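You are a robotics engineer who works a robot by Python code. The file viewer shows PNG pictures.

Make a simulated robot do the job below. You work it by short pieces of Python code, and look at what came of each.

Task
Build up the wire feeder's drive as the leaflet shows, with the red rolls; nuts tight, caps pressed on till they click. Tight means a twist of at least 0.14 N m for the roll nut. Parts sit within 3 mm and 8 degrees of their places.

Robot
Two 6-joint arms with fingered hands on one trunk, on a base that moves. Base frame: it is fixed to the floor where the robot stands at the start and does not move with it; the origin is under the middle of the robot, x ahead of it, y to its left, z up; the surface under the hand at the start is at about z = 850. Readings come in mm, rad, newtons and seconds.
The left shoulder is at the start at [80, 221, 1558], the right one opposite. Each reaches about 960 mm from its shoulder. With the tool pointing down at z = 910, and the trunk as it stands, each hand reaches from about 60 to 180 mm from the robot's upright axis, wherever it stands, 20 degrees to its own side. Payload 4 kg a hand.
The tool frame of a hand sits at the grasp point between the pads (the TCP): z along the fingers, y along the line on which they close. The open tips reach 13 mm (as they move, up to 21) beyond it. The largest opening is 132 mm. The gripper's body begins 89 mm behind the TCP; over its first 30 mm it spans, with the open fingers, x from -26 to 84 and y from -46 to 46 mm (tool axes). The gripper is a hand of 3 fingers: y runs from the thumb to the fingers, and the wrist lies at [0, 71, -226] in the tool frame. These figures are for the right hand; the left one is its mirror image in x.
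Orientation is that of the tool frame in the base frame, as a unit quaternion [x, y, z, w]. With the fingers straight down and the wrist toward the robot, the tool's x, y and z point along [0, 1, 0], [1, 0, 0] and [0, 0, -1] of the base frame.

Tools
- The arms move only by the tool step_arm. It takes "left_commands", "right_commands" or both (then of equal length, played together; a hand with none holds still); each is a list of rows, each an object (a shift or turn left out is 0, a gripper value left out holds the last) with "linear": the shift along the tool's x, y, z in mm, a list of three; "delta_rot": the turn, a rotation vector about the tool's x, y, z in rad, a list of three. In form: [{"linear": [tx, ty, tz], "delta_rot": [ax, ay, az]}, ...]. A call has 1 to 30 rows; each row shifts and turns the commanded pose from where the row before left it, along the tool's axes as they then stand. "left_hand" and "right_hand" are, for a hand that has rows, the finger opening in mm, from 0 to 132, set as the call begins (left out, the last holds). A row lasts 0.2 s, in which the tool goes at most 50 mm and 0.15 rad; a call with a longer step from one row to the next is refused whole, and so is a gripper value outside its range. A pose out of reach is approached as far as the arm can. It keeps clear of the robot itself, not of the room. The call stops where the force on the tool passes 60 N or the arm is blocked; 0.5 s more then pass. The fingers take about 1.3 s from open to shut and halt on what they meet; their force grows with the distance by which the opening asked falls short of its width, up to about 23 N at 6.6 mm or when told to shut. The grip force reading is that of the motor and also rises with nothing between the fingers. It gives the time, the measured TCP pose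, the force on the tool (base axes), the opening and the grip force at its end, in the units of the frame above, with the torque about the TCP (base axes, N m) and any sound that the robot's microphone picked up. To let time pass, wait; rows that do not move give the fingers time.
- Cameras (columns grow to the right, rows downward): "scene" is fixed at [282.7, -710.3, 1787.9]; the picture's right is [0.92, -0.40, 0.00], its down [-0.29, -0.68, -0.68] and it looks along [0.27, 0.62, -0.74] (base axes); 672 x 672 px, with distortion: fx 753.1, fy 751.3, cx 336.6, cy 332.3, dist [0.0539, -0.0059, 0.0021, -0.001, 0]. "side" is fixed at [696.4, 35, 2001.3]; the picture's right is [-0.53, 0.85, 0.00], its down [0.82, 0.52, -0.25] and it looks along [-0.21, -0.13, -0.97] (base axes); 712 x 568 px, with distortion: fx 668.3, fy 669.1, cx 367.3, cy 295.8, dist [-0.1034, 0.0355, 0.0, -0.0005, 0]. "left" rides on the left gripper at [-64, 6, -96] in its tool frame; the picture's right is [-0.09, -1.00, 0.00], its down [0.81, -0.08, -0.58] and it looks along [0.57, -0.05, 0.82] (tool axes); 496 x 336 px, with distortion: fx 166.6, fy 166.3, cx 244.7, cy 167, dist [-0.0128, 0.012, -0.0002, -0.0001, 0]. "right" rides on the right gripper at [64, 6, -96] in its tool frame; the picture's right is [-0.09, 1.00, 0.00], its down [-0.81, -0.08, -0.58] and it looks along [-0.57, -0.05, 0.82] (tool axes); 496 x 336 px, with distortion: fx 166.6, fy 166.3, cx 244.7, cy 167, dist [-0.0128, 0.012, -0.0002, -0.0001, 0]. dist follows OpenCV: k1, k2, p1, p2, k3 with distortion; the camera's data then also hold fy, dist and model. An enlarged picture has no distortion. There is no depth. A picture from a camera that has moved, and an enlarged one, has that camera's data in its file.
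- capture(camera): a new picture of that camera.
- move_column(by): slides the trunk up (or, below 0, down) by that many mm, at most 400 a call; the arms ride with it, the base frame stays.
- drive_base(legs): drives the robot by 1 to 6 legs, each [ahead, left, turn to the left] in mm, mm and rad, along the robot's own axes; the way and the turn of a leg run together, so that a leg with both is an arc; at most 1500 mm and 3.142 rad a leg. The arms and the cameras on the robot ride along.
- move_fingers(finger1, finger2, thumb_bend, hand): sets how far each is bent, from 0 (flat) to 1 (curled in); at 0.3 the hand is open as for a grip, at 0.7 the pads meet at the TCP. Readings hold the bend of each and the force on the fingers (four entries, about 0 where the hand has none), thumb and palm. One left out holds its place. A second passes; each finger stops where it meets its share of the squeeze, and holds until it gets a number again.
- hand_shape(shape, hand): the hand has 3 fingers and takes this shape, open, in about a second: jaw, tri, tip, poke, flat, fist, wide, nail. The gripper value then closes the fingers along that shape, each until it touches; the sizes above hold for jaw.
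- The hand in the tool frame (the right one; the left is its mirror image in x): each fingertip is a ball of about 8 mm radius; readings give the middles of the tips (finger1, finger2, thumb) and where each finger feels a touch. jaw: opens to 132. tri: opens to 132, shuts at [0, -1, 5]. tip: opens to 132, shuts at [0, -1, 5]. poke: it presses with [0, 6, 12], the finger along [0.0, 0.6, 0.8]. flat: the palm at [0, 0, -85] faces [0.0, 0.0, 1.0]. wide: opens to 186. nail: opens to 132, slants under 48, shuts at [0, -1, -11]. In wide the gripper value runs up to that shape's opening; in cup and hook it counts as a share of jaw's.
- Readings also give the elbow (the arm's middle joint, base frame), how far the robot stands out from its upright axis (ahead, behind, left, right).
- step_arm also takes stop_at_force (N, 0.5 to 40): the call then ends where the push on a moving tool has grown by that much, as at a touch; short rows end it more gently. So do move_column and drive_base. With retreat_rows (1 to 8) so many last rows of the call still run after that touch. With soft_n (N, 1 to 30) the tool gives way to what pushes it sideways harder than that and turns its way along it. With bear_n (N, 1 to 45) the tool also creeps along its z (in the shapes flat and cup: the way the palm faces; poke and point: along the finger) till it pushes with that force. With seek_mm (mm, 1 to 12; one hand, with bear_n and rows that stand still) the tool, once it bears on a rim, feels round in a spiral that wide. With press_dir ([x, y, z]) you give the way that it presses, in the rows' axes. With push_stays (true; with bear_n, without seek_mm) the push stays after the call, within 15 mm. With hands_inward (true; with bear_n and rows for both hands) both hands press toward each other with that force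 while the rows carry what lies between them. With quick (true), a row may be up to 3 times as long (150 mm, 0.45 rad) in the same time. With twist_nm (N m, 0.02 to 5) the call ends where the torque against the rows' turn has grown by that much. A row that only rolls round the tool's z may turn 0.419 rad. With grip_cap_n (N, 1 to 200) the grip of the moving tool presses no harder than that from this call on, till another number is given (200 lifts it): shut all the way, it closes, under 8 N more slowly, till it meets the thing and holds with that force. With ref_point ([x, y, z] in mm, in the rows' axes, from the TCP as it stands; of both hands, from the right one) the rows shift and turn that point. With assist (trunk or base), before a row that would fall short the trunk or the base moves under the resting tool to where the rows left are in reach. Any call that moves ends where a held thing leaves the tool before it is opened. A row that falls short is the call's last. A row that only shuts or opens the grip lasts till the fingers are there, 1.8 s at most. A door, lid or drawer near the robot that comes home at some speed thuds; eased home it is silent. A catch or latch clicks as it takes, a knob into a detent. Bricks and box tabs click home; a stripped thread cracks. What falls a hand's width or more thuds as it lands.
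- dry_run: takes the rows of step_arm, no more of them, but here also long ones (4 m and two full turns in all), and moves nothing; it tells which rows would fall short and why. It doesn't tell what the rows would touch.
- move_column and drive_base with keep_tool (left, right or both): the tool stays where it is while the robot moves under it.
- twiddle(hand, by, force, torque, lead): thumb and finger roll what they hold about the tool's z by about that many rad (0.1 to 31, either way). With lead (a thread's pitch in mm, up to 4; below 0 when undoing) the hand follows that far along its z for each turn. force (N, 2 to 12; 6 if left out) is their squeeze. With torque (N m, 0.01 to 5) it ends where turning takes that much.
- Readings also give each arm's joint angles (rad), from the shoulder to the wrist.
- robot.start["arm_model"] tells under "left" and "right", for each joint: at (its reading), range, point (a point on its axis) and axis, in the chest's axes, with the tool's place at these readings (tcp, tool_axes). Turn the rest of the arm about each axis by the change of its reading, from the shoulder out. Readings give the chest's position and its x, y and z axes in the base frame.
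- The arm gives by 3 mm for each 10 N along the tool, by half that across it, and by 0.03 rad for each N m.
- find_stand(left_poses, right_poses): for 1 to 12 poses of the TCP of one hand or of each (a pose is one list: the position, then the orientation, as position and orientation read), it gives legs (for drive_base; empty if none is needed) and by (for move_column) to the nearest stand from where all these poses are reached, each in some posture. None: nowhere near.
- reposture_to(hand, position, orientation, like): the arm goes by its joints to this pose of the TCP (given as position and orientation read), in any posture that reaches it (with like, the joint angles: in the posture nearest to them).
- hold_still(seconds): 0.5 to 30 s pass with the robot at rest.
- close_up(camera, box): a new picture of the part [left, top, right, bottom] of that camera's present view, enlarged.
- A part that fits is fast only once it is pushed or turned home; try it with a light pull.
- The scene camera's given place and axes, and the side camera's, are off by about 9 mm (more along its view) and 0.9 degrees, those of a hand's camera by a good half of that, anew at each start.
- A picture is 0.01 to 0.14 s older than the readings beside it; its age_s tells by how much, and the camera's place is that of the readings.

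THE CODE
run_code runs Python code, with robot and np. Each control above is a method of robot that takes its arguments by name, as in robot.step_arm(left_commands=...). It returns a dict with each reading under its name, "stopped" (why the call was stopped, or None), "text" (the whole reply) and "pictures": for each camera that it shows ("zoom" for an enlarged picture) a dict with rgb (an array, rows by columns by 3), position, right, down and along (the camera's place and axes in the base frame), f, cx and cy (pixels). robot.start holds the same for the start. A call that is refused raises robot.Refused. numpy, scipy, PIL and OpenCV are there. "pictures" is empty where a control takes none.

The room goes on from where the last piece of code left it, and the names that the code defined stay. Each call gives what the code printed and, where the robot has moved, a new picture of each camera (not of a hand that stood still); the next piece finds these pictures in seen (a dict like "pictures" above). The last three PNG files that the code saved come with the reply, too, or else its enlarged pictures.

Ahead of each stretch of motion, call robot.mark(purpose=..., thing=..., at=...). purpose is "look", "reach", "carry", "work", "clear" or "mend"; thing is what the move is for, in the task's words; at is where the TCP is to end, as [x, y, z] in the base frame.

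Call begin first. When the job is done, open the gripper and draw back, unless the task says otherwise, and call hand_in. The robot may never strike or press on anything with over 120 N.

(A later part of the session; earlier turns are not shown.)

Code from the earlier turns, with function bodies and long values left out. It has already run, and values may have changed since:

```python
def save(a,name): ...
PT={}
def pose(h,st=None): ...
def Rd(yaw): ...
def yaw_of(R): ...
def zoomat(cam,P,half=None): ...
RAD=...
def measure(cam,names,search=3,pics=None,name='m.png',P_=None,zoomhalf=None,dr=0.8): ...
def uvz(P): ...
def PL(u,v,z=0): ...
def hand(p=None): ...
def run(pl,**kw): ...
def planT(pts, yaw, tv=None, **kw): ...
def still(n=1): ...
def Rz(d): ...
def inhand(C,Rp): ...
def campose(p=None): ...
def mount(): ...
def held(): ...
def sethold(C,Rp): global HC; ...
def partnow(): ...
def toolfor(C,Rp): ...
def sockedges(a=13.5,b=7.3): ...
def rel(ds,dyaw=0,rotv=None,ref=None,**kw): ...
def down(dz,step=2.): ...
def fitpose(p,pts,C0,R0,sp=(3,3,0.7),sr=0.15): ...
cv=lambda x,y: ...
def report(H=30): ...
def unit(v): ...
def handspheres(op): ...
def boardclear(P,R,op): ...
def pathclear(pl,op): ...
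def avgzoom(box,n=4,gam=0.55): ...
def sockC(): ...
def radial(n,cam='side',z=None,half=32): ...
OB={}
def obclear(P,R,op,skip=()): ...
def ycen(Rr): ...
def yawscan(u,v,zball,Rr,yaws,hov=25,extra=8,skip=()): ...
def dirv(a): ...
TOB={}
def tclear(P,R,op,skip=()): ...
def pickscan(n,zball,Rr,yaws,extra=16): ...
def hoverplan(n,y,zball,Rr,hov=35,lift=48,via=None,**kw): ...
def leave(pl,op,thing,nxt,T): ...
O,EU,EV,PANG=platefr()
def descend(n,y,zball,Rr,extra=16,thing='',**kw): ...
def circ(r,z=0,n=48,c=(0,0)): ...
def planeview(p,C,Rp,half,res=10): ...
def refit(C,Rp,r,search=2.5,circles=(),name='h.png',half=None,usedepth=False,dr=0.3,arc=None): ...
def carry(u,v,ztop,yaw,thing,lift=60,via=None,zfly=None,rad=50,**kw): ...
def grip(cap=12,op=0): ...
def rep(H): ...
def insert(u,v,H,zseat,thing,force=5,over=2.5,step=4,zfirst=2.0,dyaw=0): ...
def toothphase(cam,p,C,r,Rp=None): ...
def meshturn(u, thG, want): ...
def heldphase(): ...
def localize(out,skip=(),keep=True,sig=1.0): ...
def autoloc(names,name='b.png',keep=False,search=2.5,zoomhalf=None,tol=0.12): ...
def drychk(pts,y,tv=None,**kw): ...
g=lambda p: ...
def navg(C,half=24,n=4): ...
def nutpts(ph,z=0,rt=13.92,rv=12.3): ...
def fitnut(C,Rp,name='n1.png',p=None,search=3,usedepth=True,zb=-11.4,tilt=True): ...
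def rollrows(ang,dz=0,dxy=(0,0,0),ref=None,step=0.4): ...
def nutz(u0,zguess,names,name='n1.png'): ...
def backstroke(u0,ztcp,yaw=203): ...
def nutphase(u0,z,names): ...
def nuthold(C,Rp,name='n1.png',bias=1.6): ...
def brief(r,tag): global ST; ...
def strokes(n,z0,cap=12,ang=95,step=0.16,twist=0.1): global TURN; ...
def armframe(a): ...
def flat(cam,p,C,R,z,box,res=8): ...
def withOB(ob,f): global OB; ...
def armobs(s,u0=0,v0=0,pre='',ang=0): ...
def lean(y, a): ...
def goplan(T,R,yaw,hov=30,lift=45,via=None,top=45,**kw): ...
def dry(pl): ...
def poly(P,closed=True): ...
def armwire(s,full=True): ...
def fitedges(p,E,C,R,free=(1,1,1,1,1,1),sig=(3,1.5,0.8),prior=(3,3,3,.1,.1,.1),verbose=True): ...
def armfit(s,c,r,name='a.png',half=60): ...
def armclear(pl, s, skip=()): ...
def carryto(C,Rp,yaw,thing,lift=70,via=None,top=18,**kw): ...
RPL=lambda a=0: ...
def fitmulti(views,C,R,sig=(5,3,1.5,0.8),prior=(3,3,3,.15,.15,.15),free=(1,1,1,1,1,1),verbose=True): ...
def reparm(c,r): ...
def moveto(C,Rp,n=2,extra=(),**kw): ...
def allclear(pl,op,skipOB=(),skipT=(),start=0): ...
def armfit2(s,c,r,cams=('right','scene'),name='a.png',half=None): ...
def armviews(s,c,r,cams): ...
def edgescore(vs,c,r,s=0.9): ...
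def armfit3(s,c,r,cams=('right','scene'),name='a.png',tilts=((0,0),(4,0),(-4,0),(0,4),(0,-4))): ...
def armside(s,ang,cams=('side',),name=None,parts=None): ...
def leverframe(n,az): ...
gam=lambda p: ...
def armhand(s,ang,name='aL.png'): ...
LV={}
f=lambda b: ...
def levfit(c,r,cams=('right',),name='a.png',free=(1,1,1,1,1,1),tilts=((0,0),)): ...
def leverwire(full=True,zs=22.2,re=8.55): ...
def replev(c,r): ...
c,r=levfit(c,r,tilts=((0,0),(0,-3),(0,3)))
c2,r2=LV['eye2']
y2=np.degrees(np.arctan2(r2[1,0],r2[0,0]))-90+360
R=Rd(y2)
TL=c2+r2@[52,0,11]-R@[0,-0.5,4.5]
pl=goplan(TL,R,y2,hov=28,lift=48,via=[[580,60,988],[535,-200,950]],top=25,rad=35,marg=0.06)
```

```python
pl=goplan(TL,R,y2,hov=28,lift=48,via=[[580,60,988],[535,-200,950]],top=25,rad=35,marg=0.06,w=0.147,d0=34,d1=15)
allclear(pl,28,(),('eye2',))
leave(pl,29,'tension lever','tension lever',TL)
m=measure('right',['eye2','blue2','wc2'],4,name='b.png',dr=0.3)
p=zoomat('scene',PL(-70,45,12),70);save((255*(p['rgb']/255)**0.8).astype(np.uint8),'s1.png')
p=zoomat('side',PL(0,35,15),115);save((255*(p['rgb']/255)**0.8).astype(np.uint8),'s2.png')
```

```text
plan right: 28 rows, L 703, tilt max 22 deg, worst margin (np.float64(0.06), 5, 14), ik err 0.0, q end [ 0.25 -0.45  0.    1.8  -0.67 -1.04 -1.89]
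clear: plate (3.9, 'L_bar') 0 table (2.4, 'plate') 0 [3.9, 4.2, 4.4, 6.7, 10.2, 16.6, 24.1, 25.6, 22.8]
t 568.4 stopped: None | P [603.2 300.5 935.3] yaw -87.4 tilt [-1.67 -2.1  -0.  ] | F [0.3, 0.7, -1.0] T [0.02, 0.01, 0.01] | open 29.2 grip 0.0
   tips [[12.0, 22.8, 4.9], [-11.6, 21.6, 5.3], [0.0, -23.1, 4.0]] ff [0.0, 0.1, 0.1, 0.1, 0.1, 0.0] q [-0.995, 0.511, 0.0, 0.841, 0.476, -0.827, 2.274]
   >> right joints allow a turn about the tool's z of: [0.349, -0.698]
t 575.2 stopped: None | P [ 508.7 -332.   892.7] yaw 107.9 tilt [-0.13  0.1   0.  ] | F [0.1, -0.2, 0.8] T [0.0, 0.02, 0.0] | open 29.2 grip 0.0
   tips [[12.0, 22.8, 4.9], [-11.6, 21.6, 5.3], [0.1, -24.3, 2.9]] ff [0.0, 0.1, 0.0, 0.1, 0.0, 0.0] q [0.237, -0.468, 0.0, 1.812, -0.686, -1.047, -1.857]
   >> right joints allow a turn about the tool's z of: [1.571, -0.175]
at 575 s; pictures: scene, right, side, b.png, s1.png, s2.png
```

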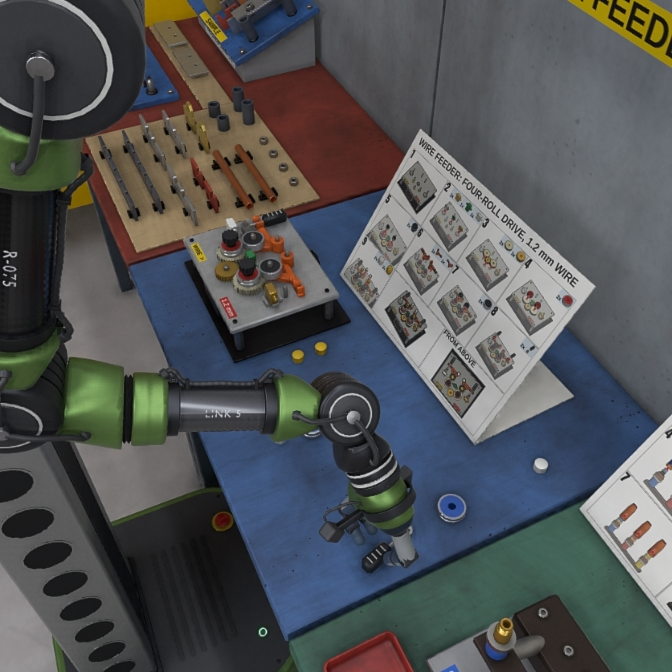

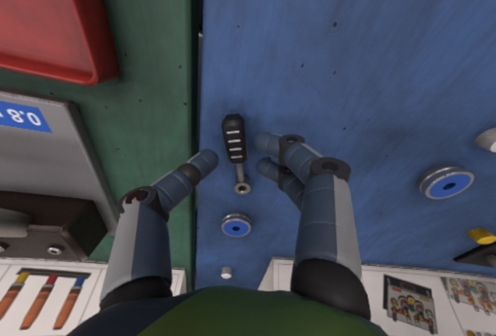

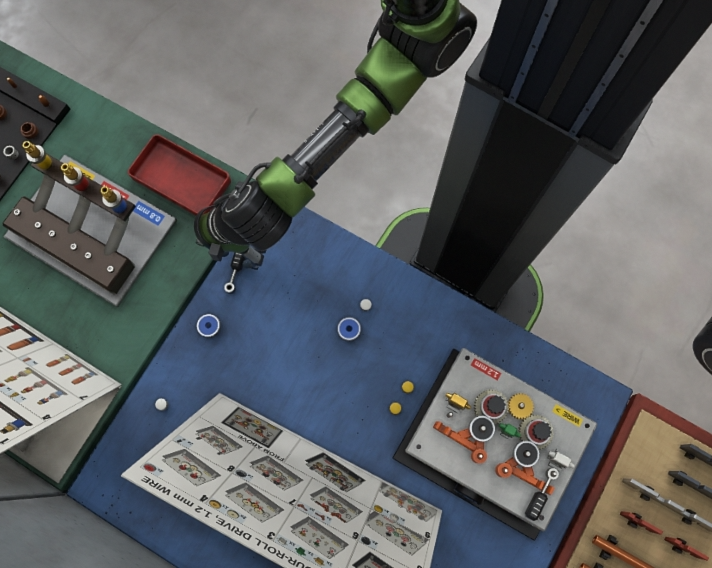

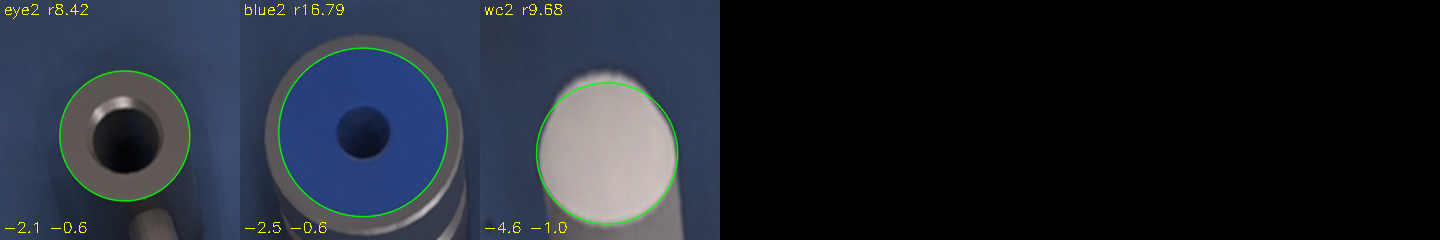

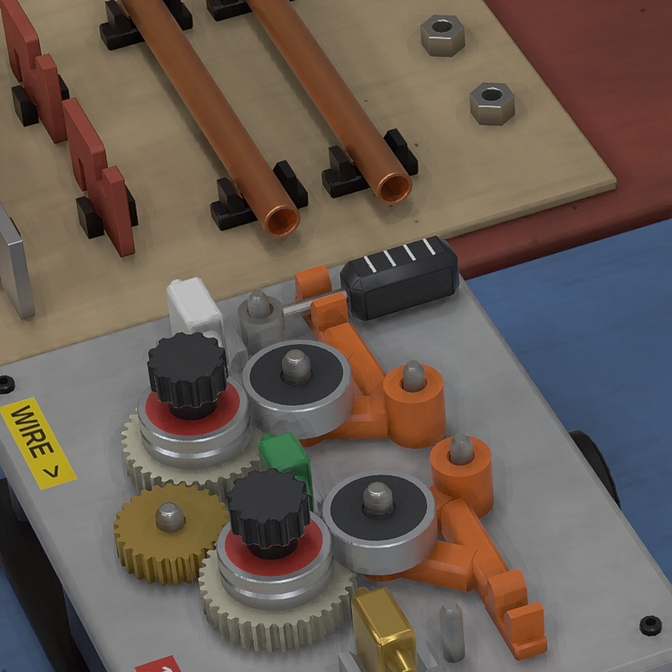

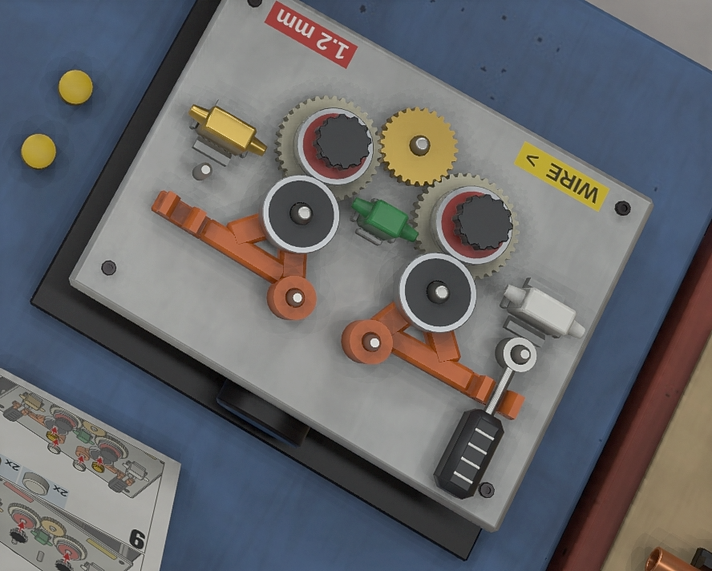

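```python
localize(m,skip=['wc2'],keep=False)
c,r=levfit(c2,r2,name=None,free=(1,1,0,0,0,1))
TL=c+r@[54.5,0,11]-Rd(y2)@[0,-0.5,4.5]
run(planT([TL+[0,0,16],TL],y2,d1=12,v=14),stop_at_force=2)
autoloc(['eye2','blue2'],name=None,tol=0.2)
c,r=levfit(c2,r2);H,RH=hand();print('grip point in tool',RH.T@(c+r@[54.5,0,11]-H))
```

```text
view [ 0.14  1.42 -0.   -0.6   0.11  0.06] resid {'eye2': 0.4, 'blue2': 0.2}
lever: shift [-0.11 -0.1   0.  ] az -161.7 pitch 0.0 roll 0.0
plan right: 3 rows, L 27, tilt max 0 deg, worst margin (np.float64(0.7), 1, 0), ik err 0.0, q end [ 0.26 -0.43  0.    1.7  -0.71 -0.98 -1.83]
t 576.8 stopped: None | P [ 507.  -333.3  867.6] yaw 108.5 tilt [ 0.26 -0.19  0.  ] | F [0.5, -0.1, 0.2] T [-0.03, -0.02, -0.03] | open 29.2 grip 0.0
   tips [[12.0, 22.8, 4.9], [-11.6, 21.6, 5.3], [0.1, -24.3, 2.9]] ff [0.0, 0.0, 0.1, 0.0, 0.1, 0.1] q [0.264, -0.447, 0.0, 1.719, -0.7, -0.967, -1.836]
   >> right joints allow a turn about the tool's z of: [2.094, -0.175]
view [ 1.02  0.9  -0.02 -0.37  0.73 -0.22] resid {'eye2': 0.4, 'blue2': 0.2}
lever: shift [0.33 0.19 0.18] az -161.6 pitch -0.7 roll -0.2
grip point in tool [-1.2 -0.2  5.6]
at 577 s; pictures: scene, right, side, a.png
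```

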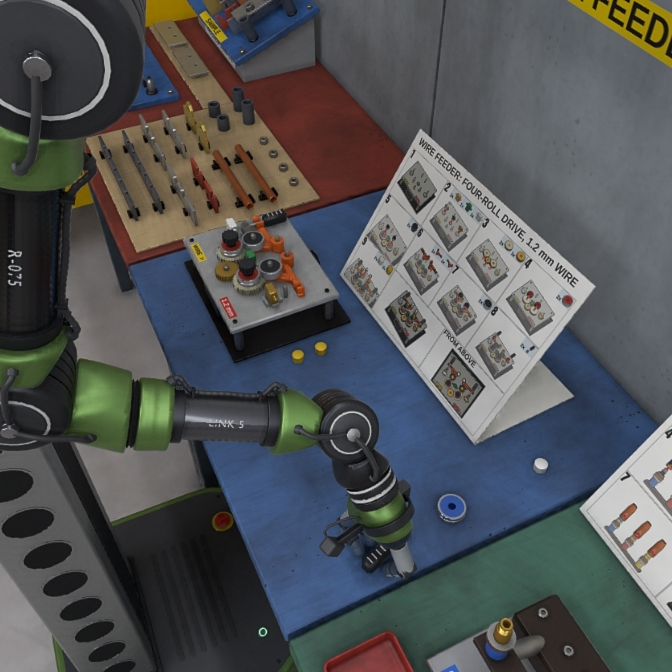

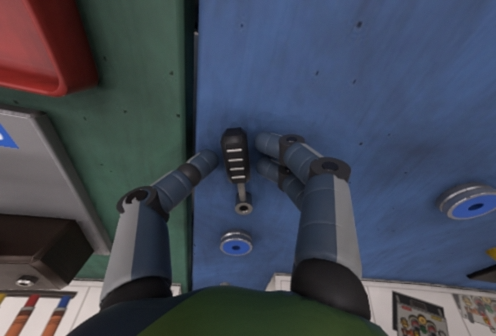

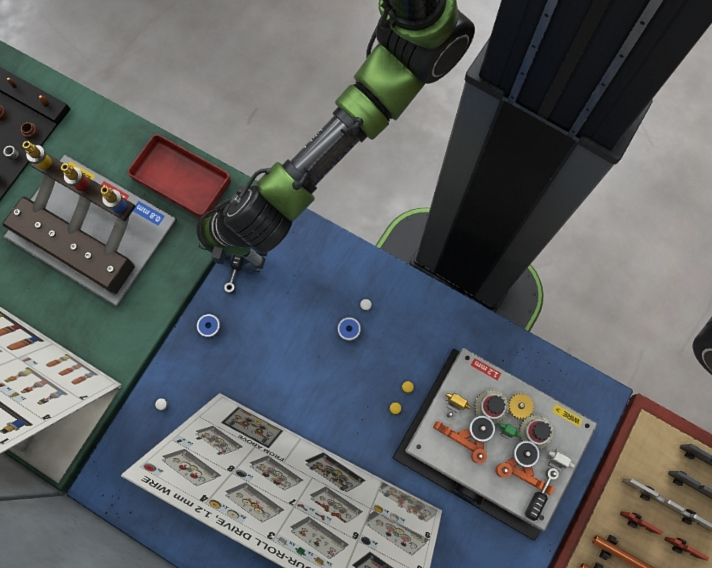

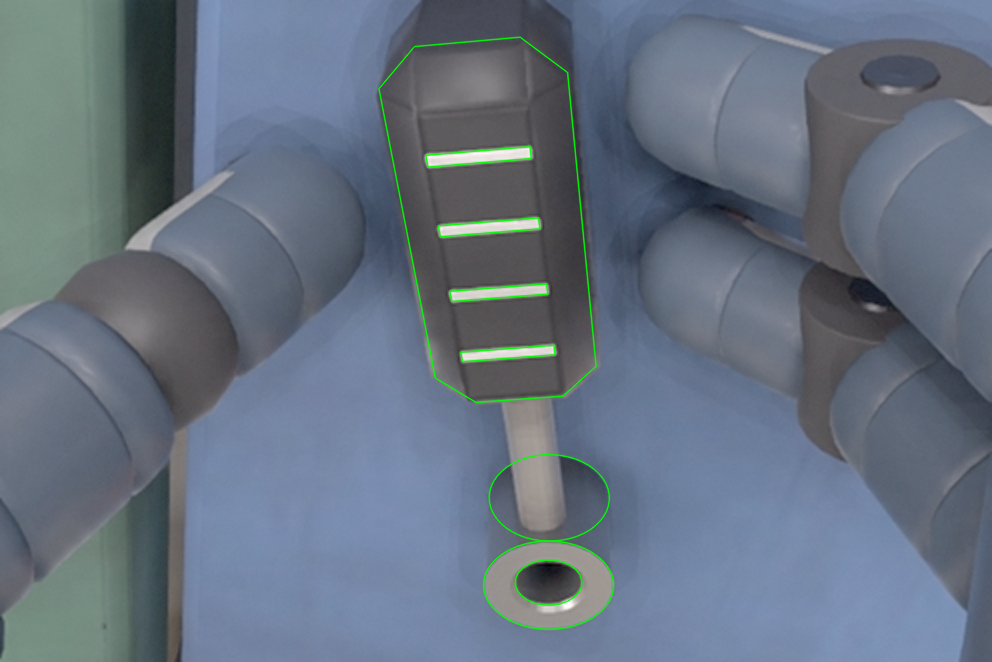

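```python
robot.mark(purpose='reach',thing='tension lever',at=list(pose('right')[0]))
r_=grip(14)
c,r=levfit(c2,r2,tilts=((0,0),(3,0),(-3,0))); sethold(c,r)
print(held())
TOB.pop('eye2')
pl=carryto(PL(91.7,24.2,30),Rz(PANG),-88,'tension lever',lift=70,via=[[535,-200,960],[585,20,995]],top=20,marg=0.06,w=0.147)
dry(pl); allclear(pl,14)
```

```text
t 578.8 stopped: None | P [ 507.2 -334.3  867.7] yaw 108.5 tilt [ 0.26 -0.19  0.  ] | F [-0.1, 0.9, -0.3] T [0.01, -0.01, 0.03] | open 15.9 grip 14.0
   tips [[12.5, 16.2, 4.5], [-12.7, 16.2, 5.2], [0.4, -14.7, 3.4]] ff [6.1, 6.6, 0.0, 0.0, 12.5, 0.0] q [0.264, -0.445, 0.0, 1.717, -0.7, -0.967, -1.836]
   >> right_touch: [[11.9, 9.6, 4.3], [-10.5, 11.3, 5.8], [-0.7, -9.5, 4.0]] | right joints allow a turn about the tool's z of: [2.094, -0.175]
[(np.float64(0.436), [-0.4, 2.0]), (np.float64(0.436), [-0.5, 2.1]), (np.float64(0.4357), [-0.5, 2.3])]
lever: shift [0.38 0.45 0.25] az -161.8 pitch -0.4 roll 2.0
(array([-55.81,  -0.29,  15.71]), array([[ 1.  ,  0.  ,  0.  ],
       [ 0.  , -1.  ,  0.04],
       [ 0.  , -0.04, -1.  ]]))
plan right: 28 rows, L 539, tilt max 22 deg, worst margin (np.float64(0.06), 5, 13), ik err 0.0, q end [-0.72  0.09  0.    1.53  0.53 -1.22  2.17]
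target [608.31 118.1  967.86] -87.76161726992532 [-2.28 -0.21 -0.  ]
28 every row is in reach
clear: plate (16.9, 'R_f2') 28 table (32.6, 'plate') 28 [99, 99, 99, 99, 99, 99, 99, 99, 99]
at 579 s; pictures: scene, right, side, a.png
```

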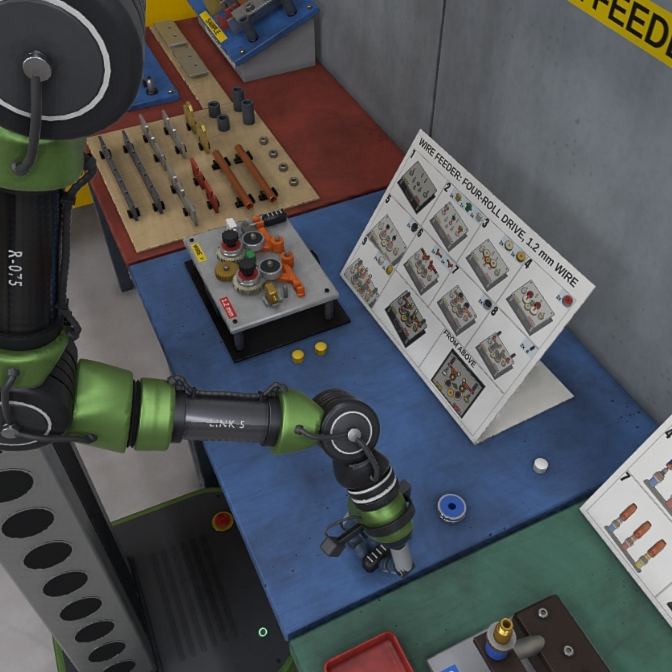

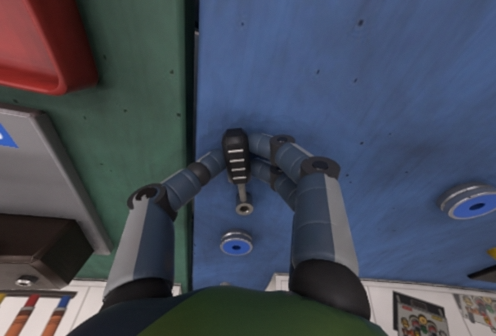

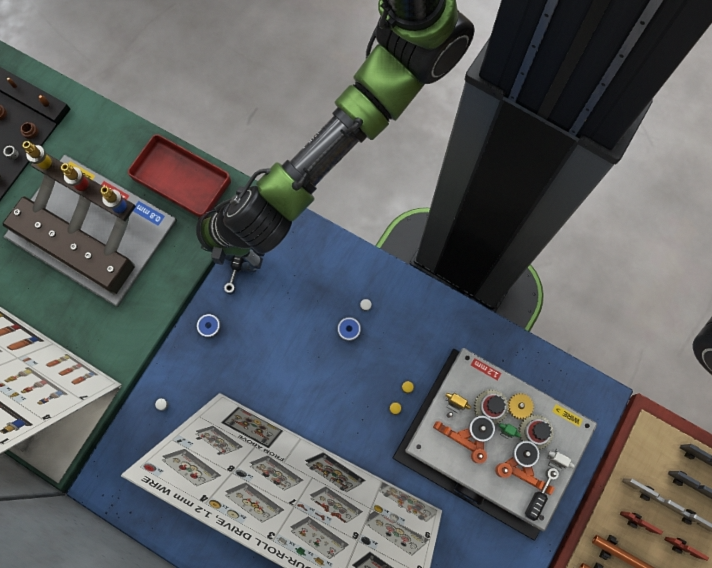

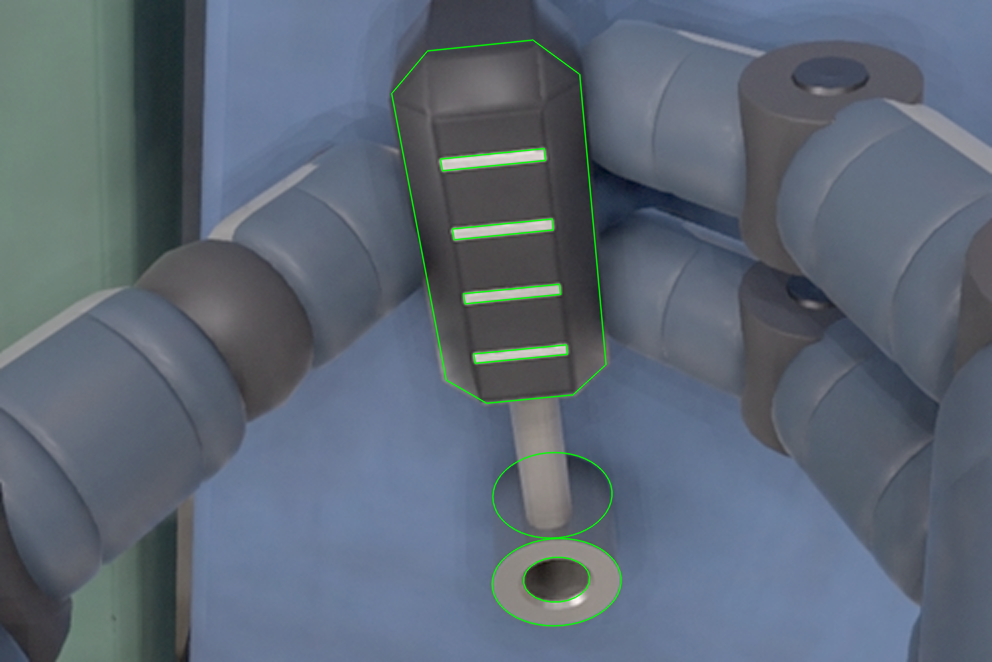

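```python
hc,hr=held();off=pose('right')[0]-hand()[0]
for i,(P,R) in enumerate(zip(pl['Ps'],pl['Rs'])):
    e=P-off+R@hc
    print(i,(P-off).round(),'eye',e.round(),uvz(e).round(), boardclear(P-off,R,14))
print(pathclear(pl,14))
```

```text
0 [ 506. -334.  868.] eye [ 559. -316.  852.] [524.  16. -70.] [(215.5, 16), (270.9, 32)]
1 [ 506. -334.  887.] eye [ 559. -316.  872.] [524.  16. -50.] [(217.6, 12), (275.4, 32)]
2 [ 506. -333.  911.] eye [ 561. -321.  895.] [528.  17. -27.] [(219.9, 12), (283.1, 28)]
3 [ 508. -324.  929.] eye [ 564. -320.  913.] [527.  20.  -9.] [(217.7, 12), (286.6, 12)]
4 [ 512. -307.  940.] eye [ 568. -311.  925.] [518.  24.   2.] [(211.0, 16), (287.8, 12)]
5 [ 516. -288.  945.] eye [ 571. -300.  931.] [508.  28.   9.] [(203.3, 16), (289.2, 12)]
6 [ 520. -269.  948.] eye [ 574. -289.  937.] [497.  31.  15.] [(196.8, 12), (291.4, 12)]
7 [ 524. -252.  951.] eye [ 575. -278.  944.] [486.  33.  22.] [(192.5, 12), (294.6, 12)]
8 [ 527. -236.  954.] eye [ 576. -267.  950.] [475.  34.  28.] [(189.5, 12), (298.9, 12)]
9 [ 531. -218.  957.] eye [ 576. -255.  954.] [463.  34.  32.] [(186.7, 12), (304.4, 12)]
10 [ 535. -200.  960.] eye [ 575. -242.  957.] [450.  34.  35.] [(183.9, 12), (310.9, 12)]
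11 [ 539. -182.  963.] eye [ 574. -228.  957.] [436.  33.  35.] [(180.9, 12), (318.3, 12)]
12 [ 543. -163.  966.] eye [ 572. -213.  957.] [420.  32.  35.] [(177.7, 12), (326.5, 12)]
13 [ 548. -144.  969.] eye [ 570. -196.  956.] [404.  30.  34.] [(174.5, 12), (335.5, 12)]
14 [ 552. -125.  972.] eye [ 567. -178.  954.] [386.  28.  32.] [(171.4, 12), (345.4, 12)]
15 [ 556. -106.  975.] eye [ 564. -159.  954.] [367.  26.  32.] [(168.4, 12), (354.3, 16)]
16 [561. -87. 978.] eye [ 561. -139.  953.] [346.  24.  31.] [(164.1, 0), (363.7, 16)]
17 [565. -67. 981.] eye [ 557. -118.  954.] [325.  21.  32.] [(159.2, 4), (373.9, 16)]
18 [569. -49. 984.] eye [554. -97. 956.] [304.  18.  34.] [(154.0, 4), (384.9, 16)]
19 [574. -30. 987.] eye [550. -76. 960.] [283.  15.  38.] [(149.1, 4), (394.8, 20)]
20 [577. -13. 989.] eye [546. -56. 965.] [263.  12.  43.] [(144.6, 4), (405.4, 20)]
21 [581.   4. 991.] eye [544. -35. 971.] [242.  10.  49.] [(140.5, 4), (411.4, 38)]
22 [586.  22. 992.] eye [542. -12. 975.] [219.   9.  53.] [(136.9, 4), (420.9, 38)]
23 [590.  42. 993.] eye [542.  14. 977.] [193.  10.  55.] [(132.3, 39), (433.7, 38)]
24 [595.  62. 992.] eye [543.  41. 977.] [166.  12.  55.] [(123.2, 39), (448.3, 38)]
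25 [600.  82. 990.] eye [545.  69. 975.] [138.  15.  53.] [(115.7, 39), (464.0, 38)]
26 [604. 102. 987.] eye [549.  97. 972.] [110.  20.  50.] [(109.0, 39), (480.5, 38)]
27 [608. 118. 979.] eye [553. 115. 963.] [92. 24. 41.] [(100.6, 39), (490.1, 38)]
28 [608. 118. 968.] eye [553. 116. 952.] [92. 24. 30.] [(94.9, 39), (486.9, 38)]
(94.0, 269.8)
at 579 s; pictures: none, as the robot has not moved
```

```python
robot.mark(purpose='carry',thing='tension lever',at=list(pl['T']))
run(pl)
m=measure('right',['pvR','pvL','sBR','sFR','tpR','shR','sFL'],2.5,name='b.png',dr=0.3)
```

```text
t 584.8 stopped: None | P [610.2 118.7 966.8] yaw -87.7 tilt [-2.4  -0.16 -0.  ] | F [0.5, 0.6, -0.6] T [0.02, 0.0, -0.01] | open 16.1 grip 13.8
   tips [[11.9, 15.1, 5.2], [-12.0, 15.5, 5.2], [0.4, -14.7, 3.4]] ff [6.3, 6.5, 0.0, 0.0, 12.9, 0.0] q [-0.726, 0.089, 0.0, 1.539, 0.525, -1.223, 2.176]
   >> right_touch: [[12.2, 9.8, 4.0], [-11.5, 10.1, 4.7], [-0.2, -8.8, 3.5]] | right joints allow a turn about the tool's z of: [0.524, -1.396]
at 585 s; pictures: scene, right, side, b.png
```

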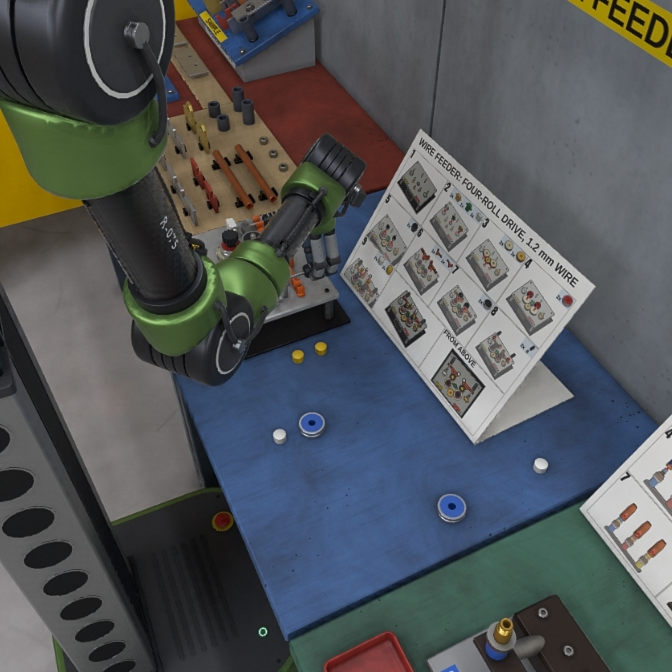

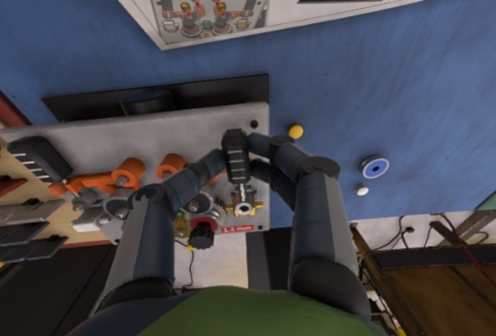

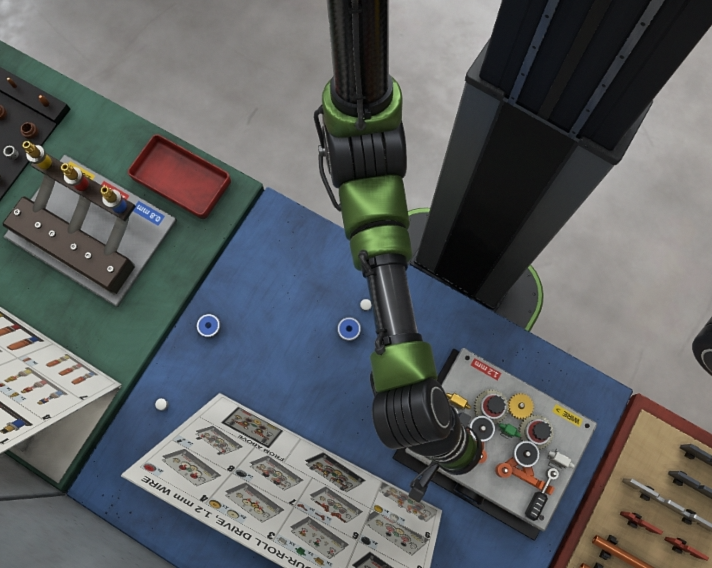

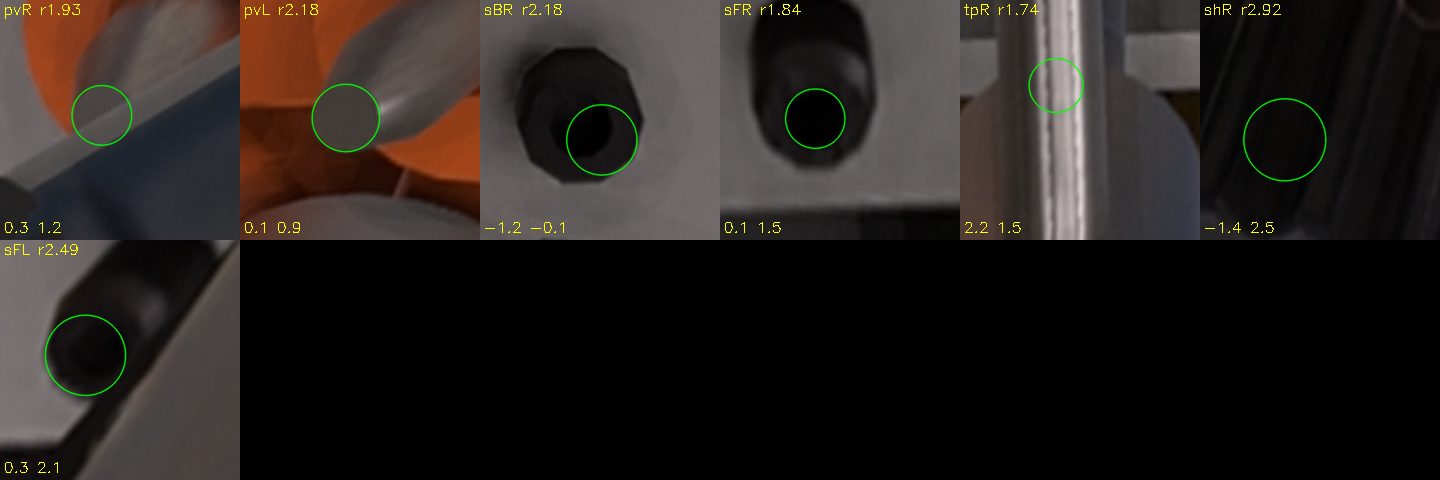

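```python
print({k:RAD[k] for k in RAD}); print({k:uvz(PT[k]) for k in PT})
```

```text
{'red1': 16.88, 'red2': 16.88, 'blue1': 16.88, 'blue2': 16.88, 'blk1': 16.88, 'blk2': 16.88, 'g1': 5.3, 'g2': 5.3, 'pin': 5.3, 'eye1': 8.5, 'eye2': 8.5, 'aA_piv': 4.35, 'aB_piv': 4.35, 'wL': 10.8, 'wR': 10.8, 'wP': 10.8, 'shL': 3.0, 'shR': 3.0, 'shP': 2.48, 'pvL': 2.2, 'pvR': 2.2, 'tpL': 2.2, 'tpR': 2.2, 'aA_pin': 2.45, 'aB_pin': 2.45, 'sFR': 1.9, 'sFL': 1.9, 'sBR': 1.9, 'sBL': 1.9, 'wc1': 9.4, 'wc2': 9.4, 'yc1': 9.4, 'yc2': 9.4}
{'aA_pin': array([ 403.93, -121.7 ,  -34.23]), 'aA_piv': array([376.06, -90.41, -48.87]), 'aB_pin': array([417.24,  52.62, -34.23]), 'aB_piv': array([445.42,  83.88, -48.84]), 'blk1': array([514.83, 184.8 , -56.17]), 'blk2': array([499.62, 299.42, -56.18]), 'blue1': array([306.58, -26.72, -56.15]), 'blue2': array([519.31,  90.87, -56.19]), 'brass': array([  15.82, -151.79,  -39.75]), 'eye1': array([213.11,   3.51, -54.14]), 'eye2': array([524.02,  15.77, -54.16]), 'g1': array([ 214.95, -101.98,  -58.11]), 'g2': array([293.34,  72.06, -58.12]), 'green': array([550.7 , 280.01, -39.66]), 'nut1': array([ 301.05, -126.9 ,  -47.79]), 'nut2': array([201.83, 123.65, -47.81]), 'pin': array([474.25,  -6.3 , -58.21]), 'pvL': array([-21.97,  58.23,  30.86]), 'pvR': array([21.94, 58.24, 30.83]), 'red1': array([ 114.35, -143.66,  -56.16]), 'red2': array([ 519.39, -134.46,  -56.19]), 'rl_bl': array([ 49.72, -63.71,   0.18]), 'rl_br': array([ 99.57, -63.68,   0.17]), 'rl_fl': array([ 49.98, -77.48,   0.2 ]), 'rl_fr': array([ 99.81, -77.52,   0.2 ]), 'sBL': array([-109.8 ,   91.41,    2.68]), 'sBR': array([110.06,  91.35,   2.74]), 'sFL': array([-109.81,  -71.92,    2.72]), 'sFR': array([110.03, -71.7 ,   2.76]), 'shL': array([-39.93, -20.01,  35.92]), 'shP': array([  0.09,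 -44.6 ,  19.7 ]), 'shR': array([ 39.93, -19.99,  35.86]), 'tpL': array([-91.85,  24.29,  23.85]), 'tpR': array([91.83, 24.28, 23.82]), 'wL': array([-39.98, -20.04,   0.72]), 'wP': array([ -0.07, -44.63,   0.71]), 'wR': array([ 39.94, -20.04,   0.71]), 'wc1': array([303.57, -78.79, -57.53]), 'wc2': array([514.38, 244.73, -57.53]), 'white': array([391.31,  -5.89, -38.98]), 'yc1': array([170.6 ,   9.22, -57.52]), 'yc2': array([170.89,  50.87, -57.51]), 'yl_bl': array([-99.87, -63.57,   0.18]), 'yl_br': array([-50.63, -63.59,   0.14]), 'yl_fl': array([-100.59,  -77.15,    0.18]), 'yl_fr': array([-50.25, -77.54,   0.17]), 'Lf10': array([  4.15, 148.27,  16.65]), 'Lf20': array([-19.51, 149.41,  16.11]), 'Lth0': array([-12.58,  -0.06,  17.26]), 'Rf10': array([846.9 , -63.73,  13.71]), 'Rth0': array([ 853.19, -213.48,   13.88]), 'Rf11': array([ 404.65, -244.48,   54.33]), 'Rf21': array([ 384.16, -256.26,   48.78]), 'Rth1': array([ 370.23, -209.05,   52.46]), 'white2': array([364.01,  56.1 , -39.74])}
at 585 s; pictures: none, as the robot has not moved
```

```python
m=measure('right',['pvL','sBR','sFR','sFL','sBL','yc2','blue1','wc1'],2.5,name='b.png',dr=0.12)
```

```text
at 585 s; pictures: b.png
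```

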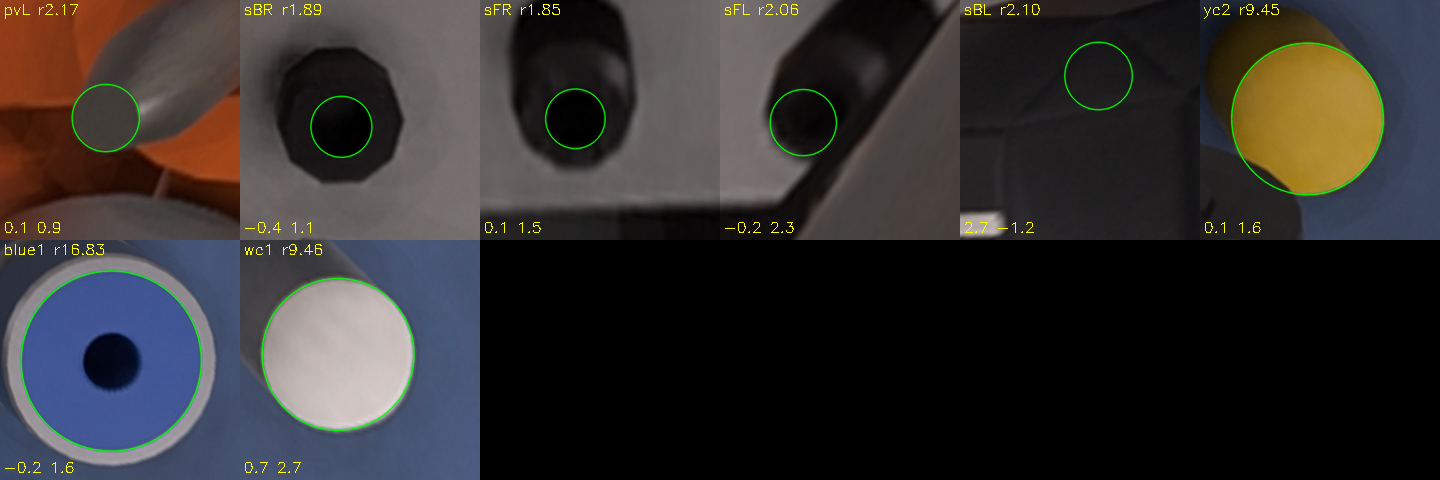

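```python
localize(m,skip=['sBL','sFL'],keep=False)
c,r=partnow();c,r=levfit(c,r,tilts=((0,0),(3,0),(-3,0),(0,2),(0,-2)));replev(c,r);print(hand()[0],pose('right')[0])
```

```text
view [ 0.89 -0.21 -0.45 -0.52  1.8  -0.52] resid {'pvL': 0.5, 'sBR': 1.5, 'sFR': 0.8, 'yc2': 1.2, 'blue1': 1.3, 'wc1': 1.7}
[(np.float64(0.3984), [0.8, -1.0]), (np.float64(0.3983), [0.7, -0.8]), (np.float64(0.3983), [0.7, -0.8]), (np.float64(0.3983), [0.9, -1.0]), (np.float64(0.3982), [0.8, -0.7])]
lever: shift [ 0.06  0.17 -0.69] az 2.1 pitch 0.8 roll -1.0
eye bottom [92.56 24.83 29.41] rod at fork [92.29 49.67 41.73] handle end [ 92.38 102.82  30.43] az 0.1
[608.95 117.25 967.78] [610.2 118.7 966.8]
at 585 s; pictures: a.png
```

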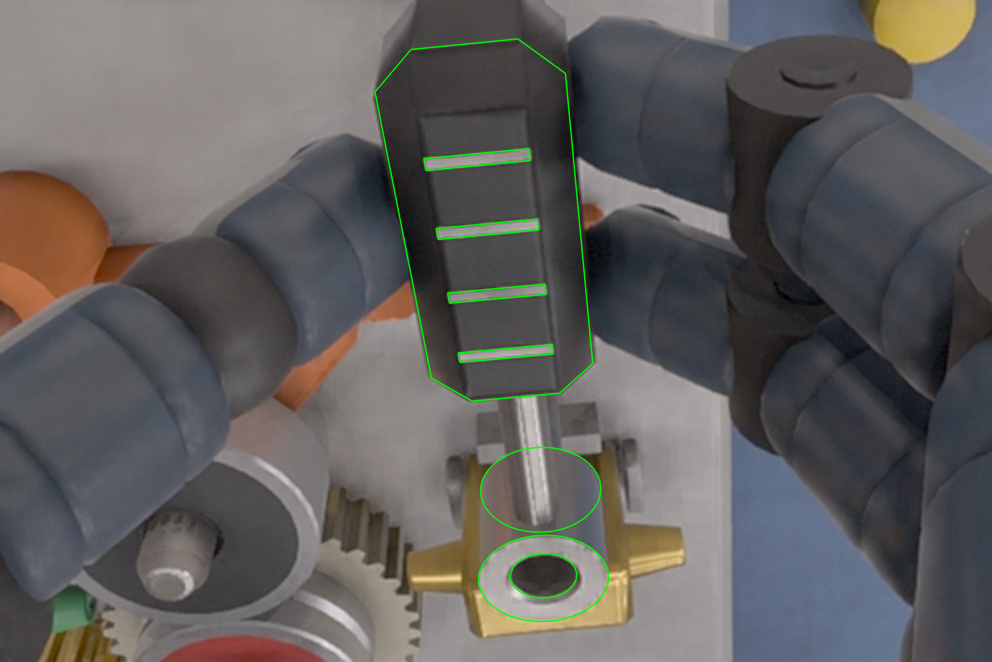

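```python
sethold(c,r)
robot.mark(purpose='carry',thing='tension lever',at=list(pose('right')[0]-[0,0,29]))
moveto(PL(91.8,24.5,26),Rz(PANG),n=2,extra=down(27,3),stop_at_force=3)
m=measure('right',['pvL','pvR','sBR','sFR','yc2','blue1','wc1','tpR'],2.5,name='b.png',dr=0.12)
c,r=partnow();replev(c,r)
```

```text
t 587.3 stopped: None | P [609.7 118.  936.3] yaw -87.8 tilt [-1.5   0.66  0.  ] | F [0.1, -1.8, 1.1] T [-0.02, 0.01, -0.01] | open 16.5 grip 13.9
   tips [[11.9, 15.1, 5.2], [-12.0, 15.5, 5.2], [0.1, -15.6, 2.8]] ff [6.7, 7.2, 0.0, 0.0, 13.1, 0.1] q [-0.716, 0.096, 0.0, 1.436, 0.571, -1.145, 2.115]
   >> right_touch: [[11.9, 9.7, 4.3], [-10.7, 9.9, 4.8], [-0.2, -9.0, 4.3]] | right joints allow a turn about the tool's z of: [0.524, -1.745]
eye bottom [90.86 24.9  -1.38] rod at fork [90.87 49.91 10.61] handle end [ 90.77 102.9   -1.43] az 0.1
at 587 s; pictures: scene, right, side, b.png
```

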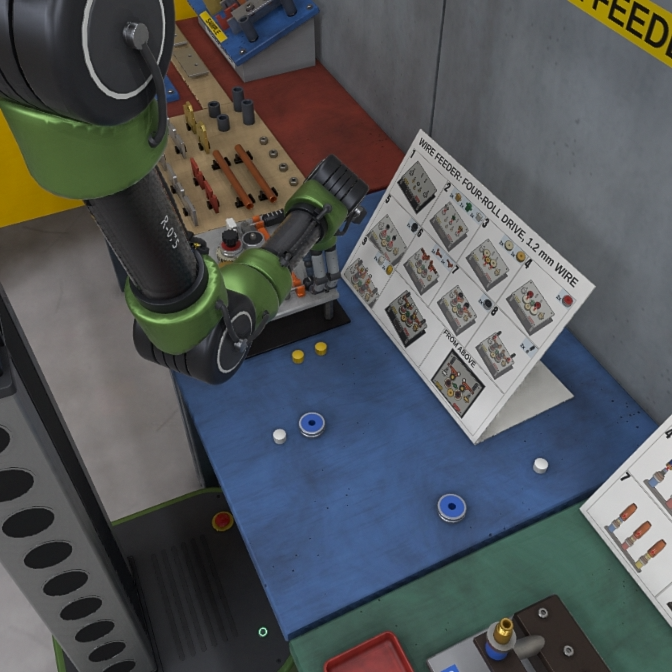

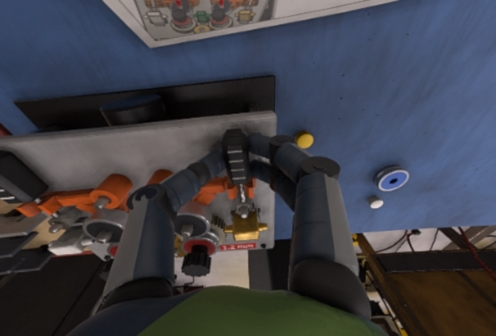

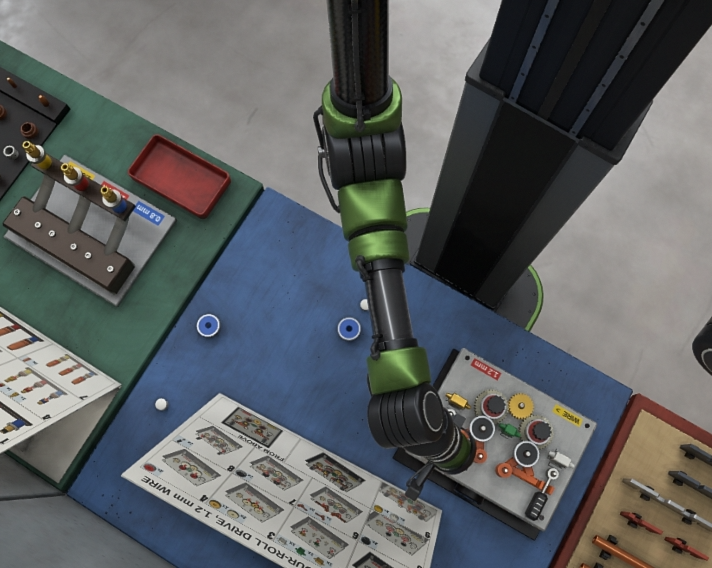

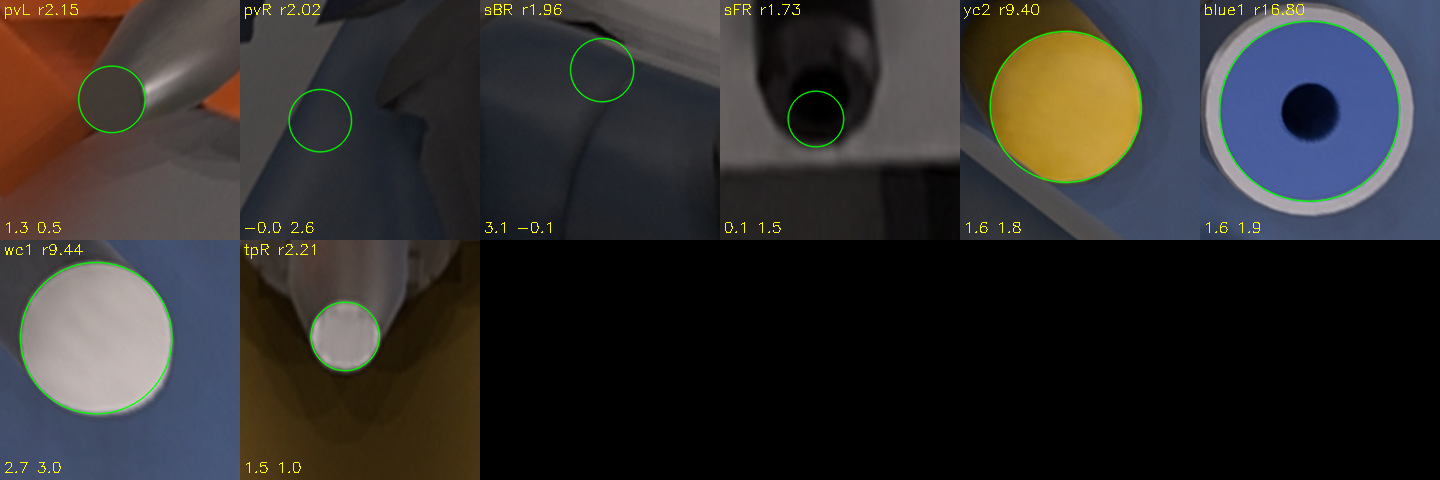

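```python
localize(m,skip=['pvR','sBR','sFR'],keep=False)
c,r=partnow();c,r=levfit(c,r,tilts=((0,0),(3,0),(-3,0),(0,2),(0,-2)));replev(c,r);print(hand()[0],pose('right')[0])
p=zoomat('right',PL(91.7,40,14),45);save((255*(p['rgb']/255)**0.6).astype(np.uint8),'c.png')
```

```text
view [ 0.9   0.75  0.1  -1.68  1.56  0.69] resid {'pvL': 0.1, 'yc2': 1.8, 'blue1': 1.5, 'wc1': 1.4, 'tpR': 0.7}
[(np.float64(0.351), [-0.7, 0.3]), (np.float64(0.351), [-0.7, 0.3]), (np.float64(0.351), [-0.7, 0.2]), (np.float64(0.3509), [-0.7, 0.2]), (np.float64(0.3509), [-0.7, 0.4])]
lever: shift [-0.11  0.37  0.82] az 1.8 pitch -0.7 roll 0.3
eye bottom [91.54 23.83  0.05] rod at fork [91.67 48.98 11.74] handle end [ 91.76 101.82  -0.93] az -0.2
[608.29 117.53 936.74] [609.7 118.  936.3]
at 587 s; pictures: a.png, c.png
```

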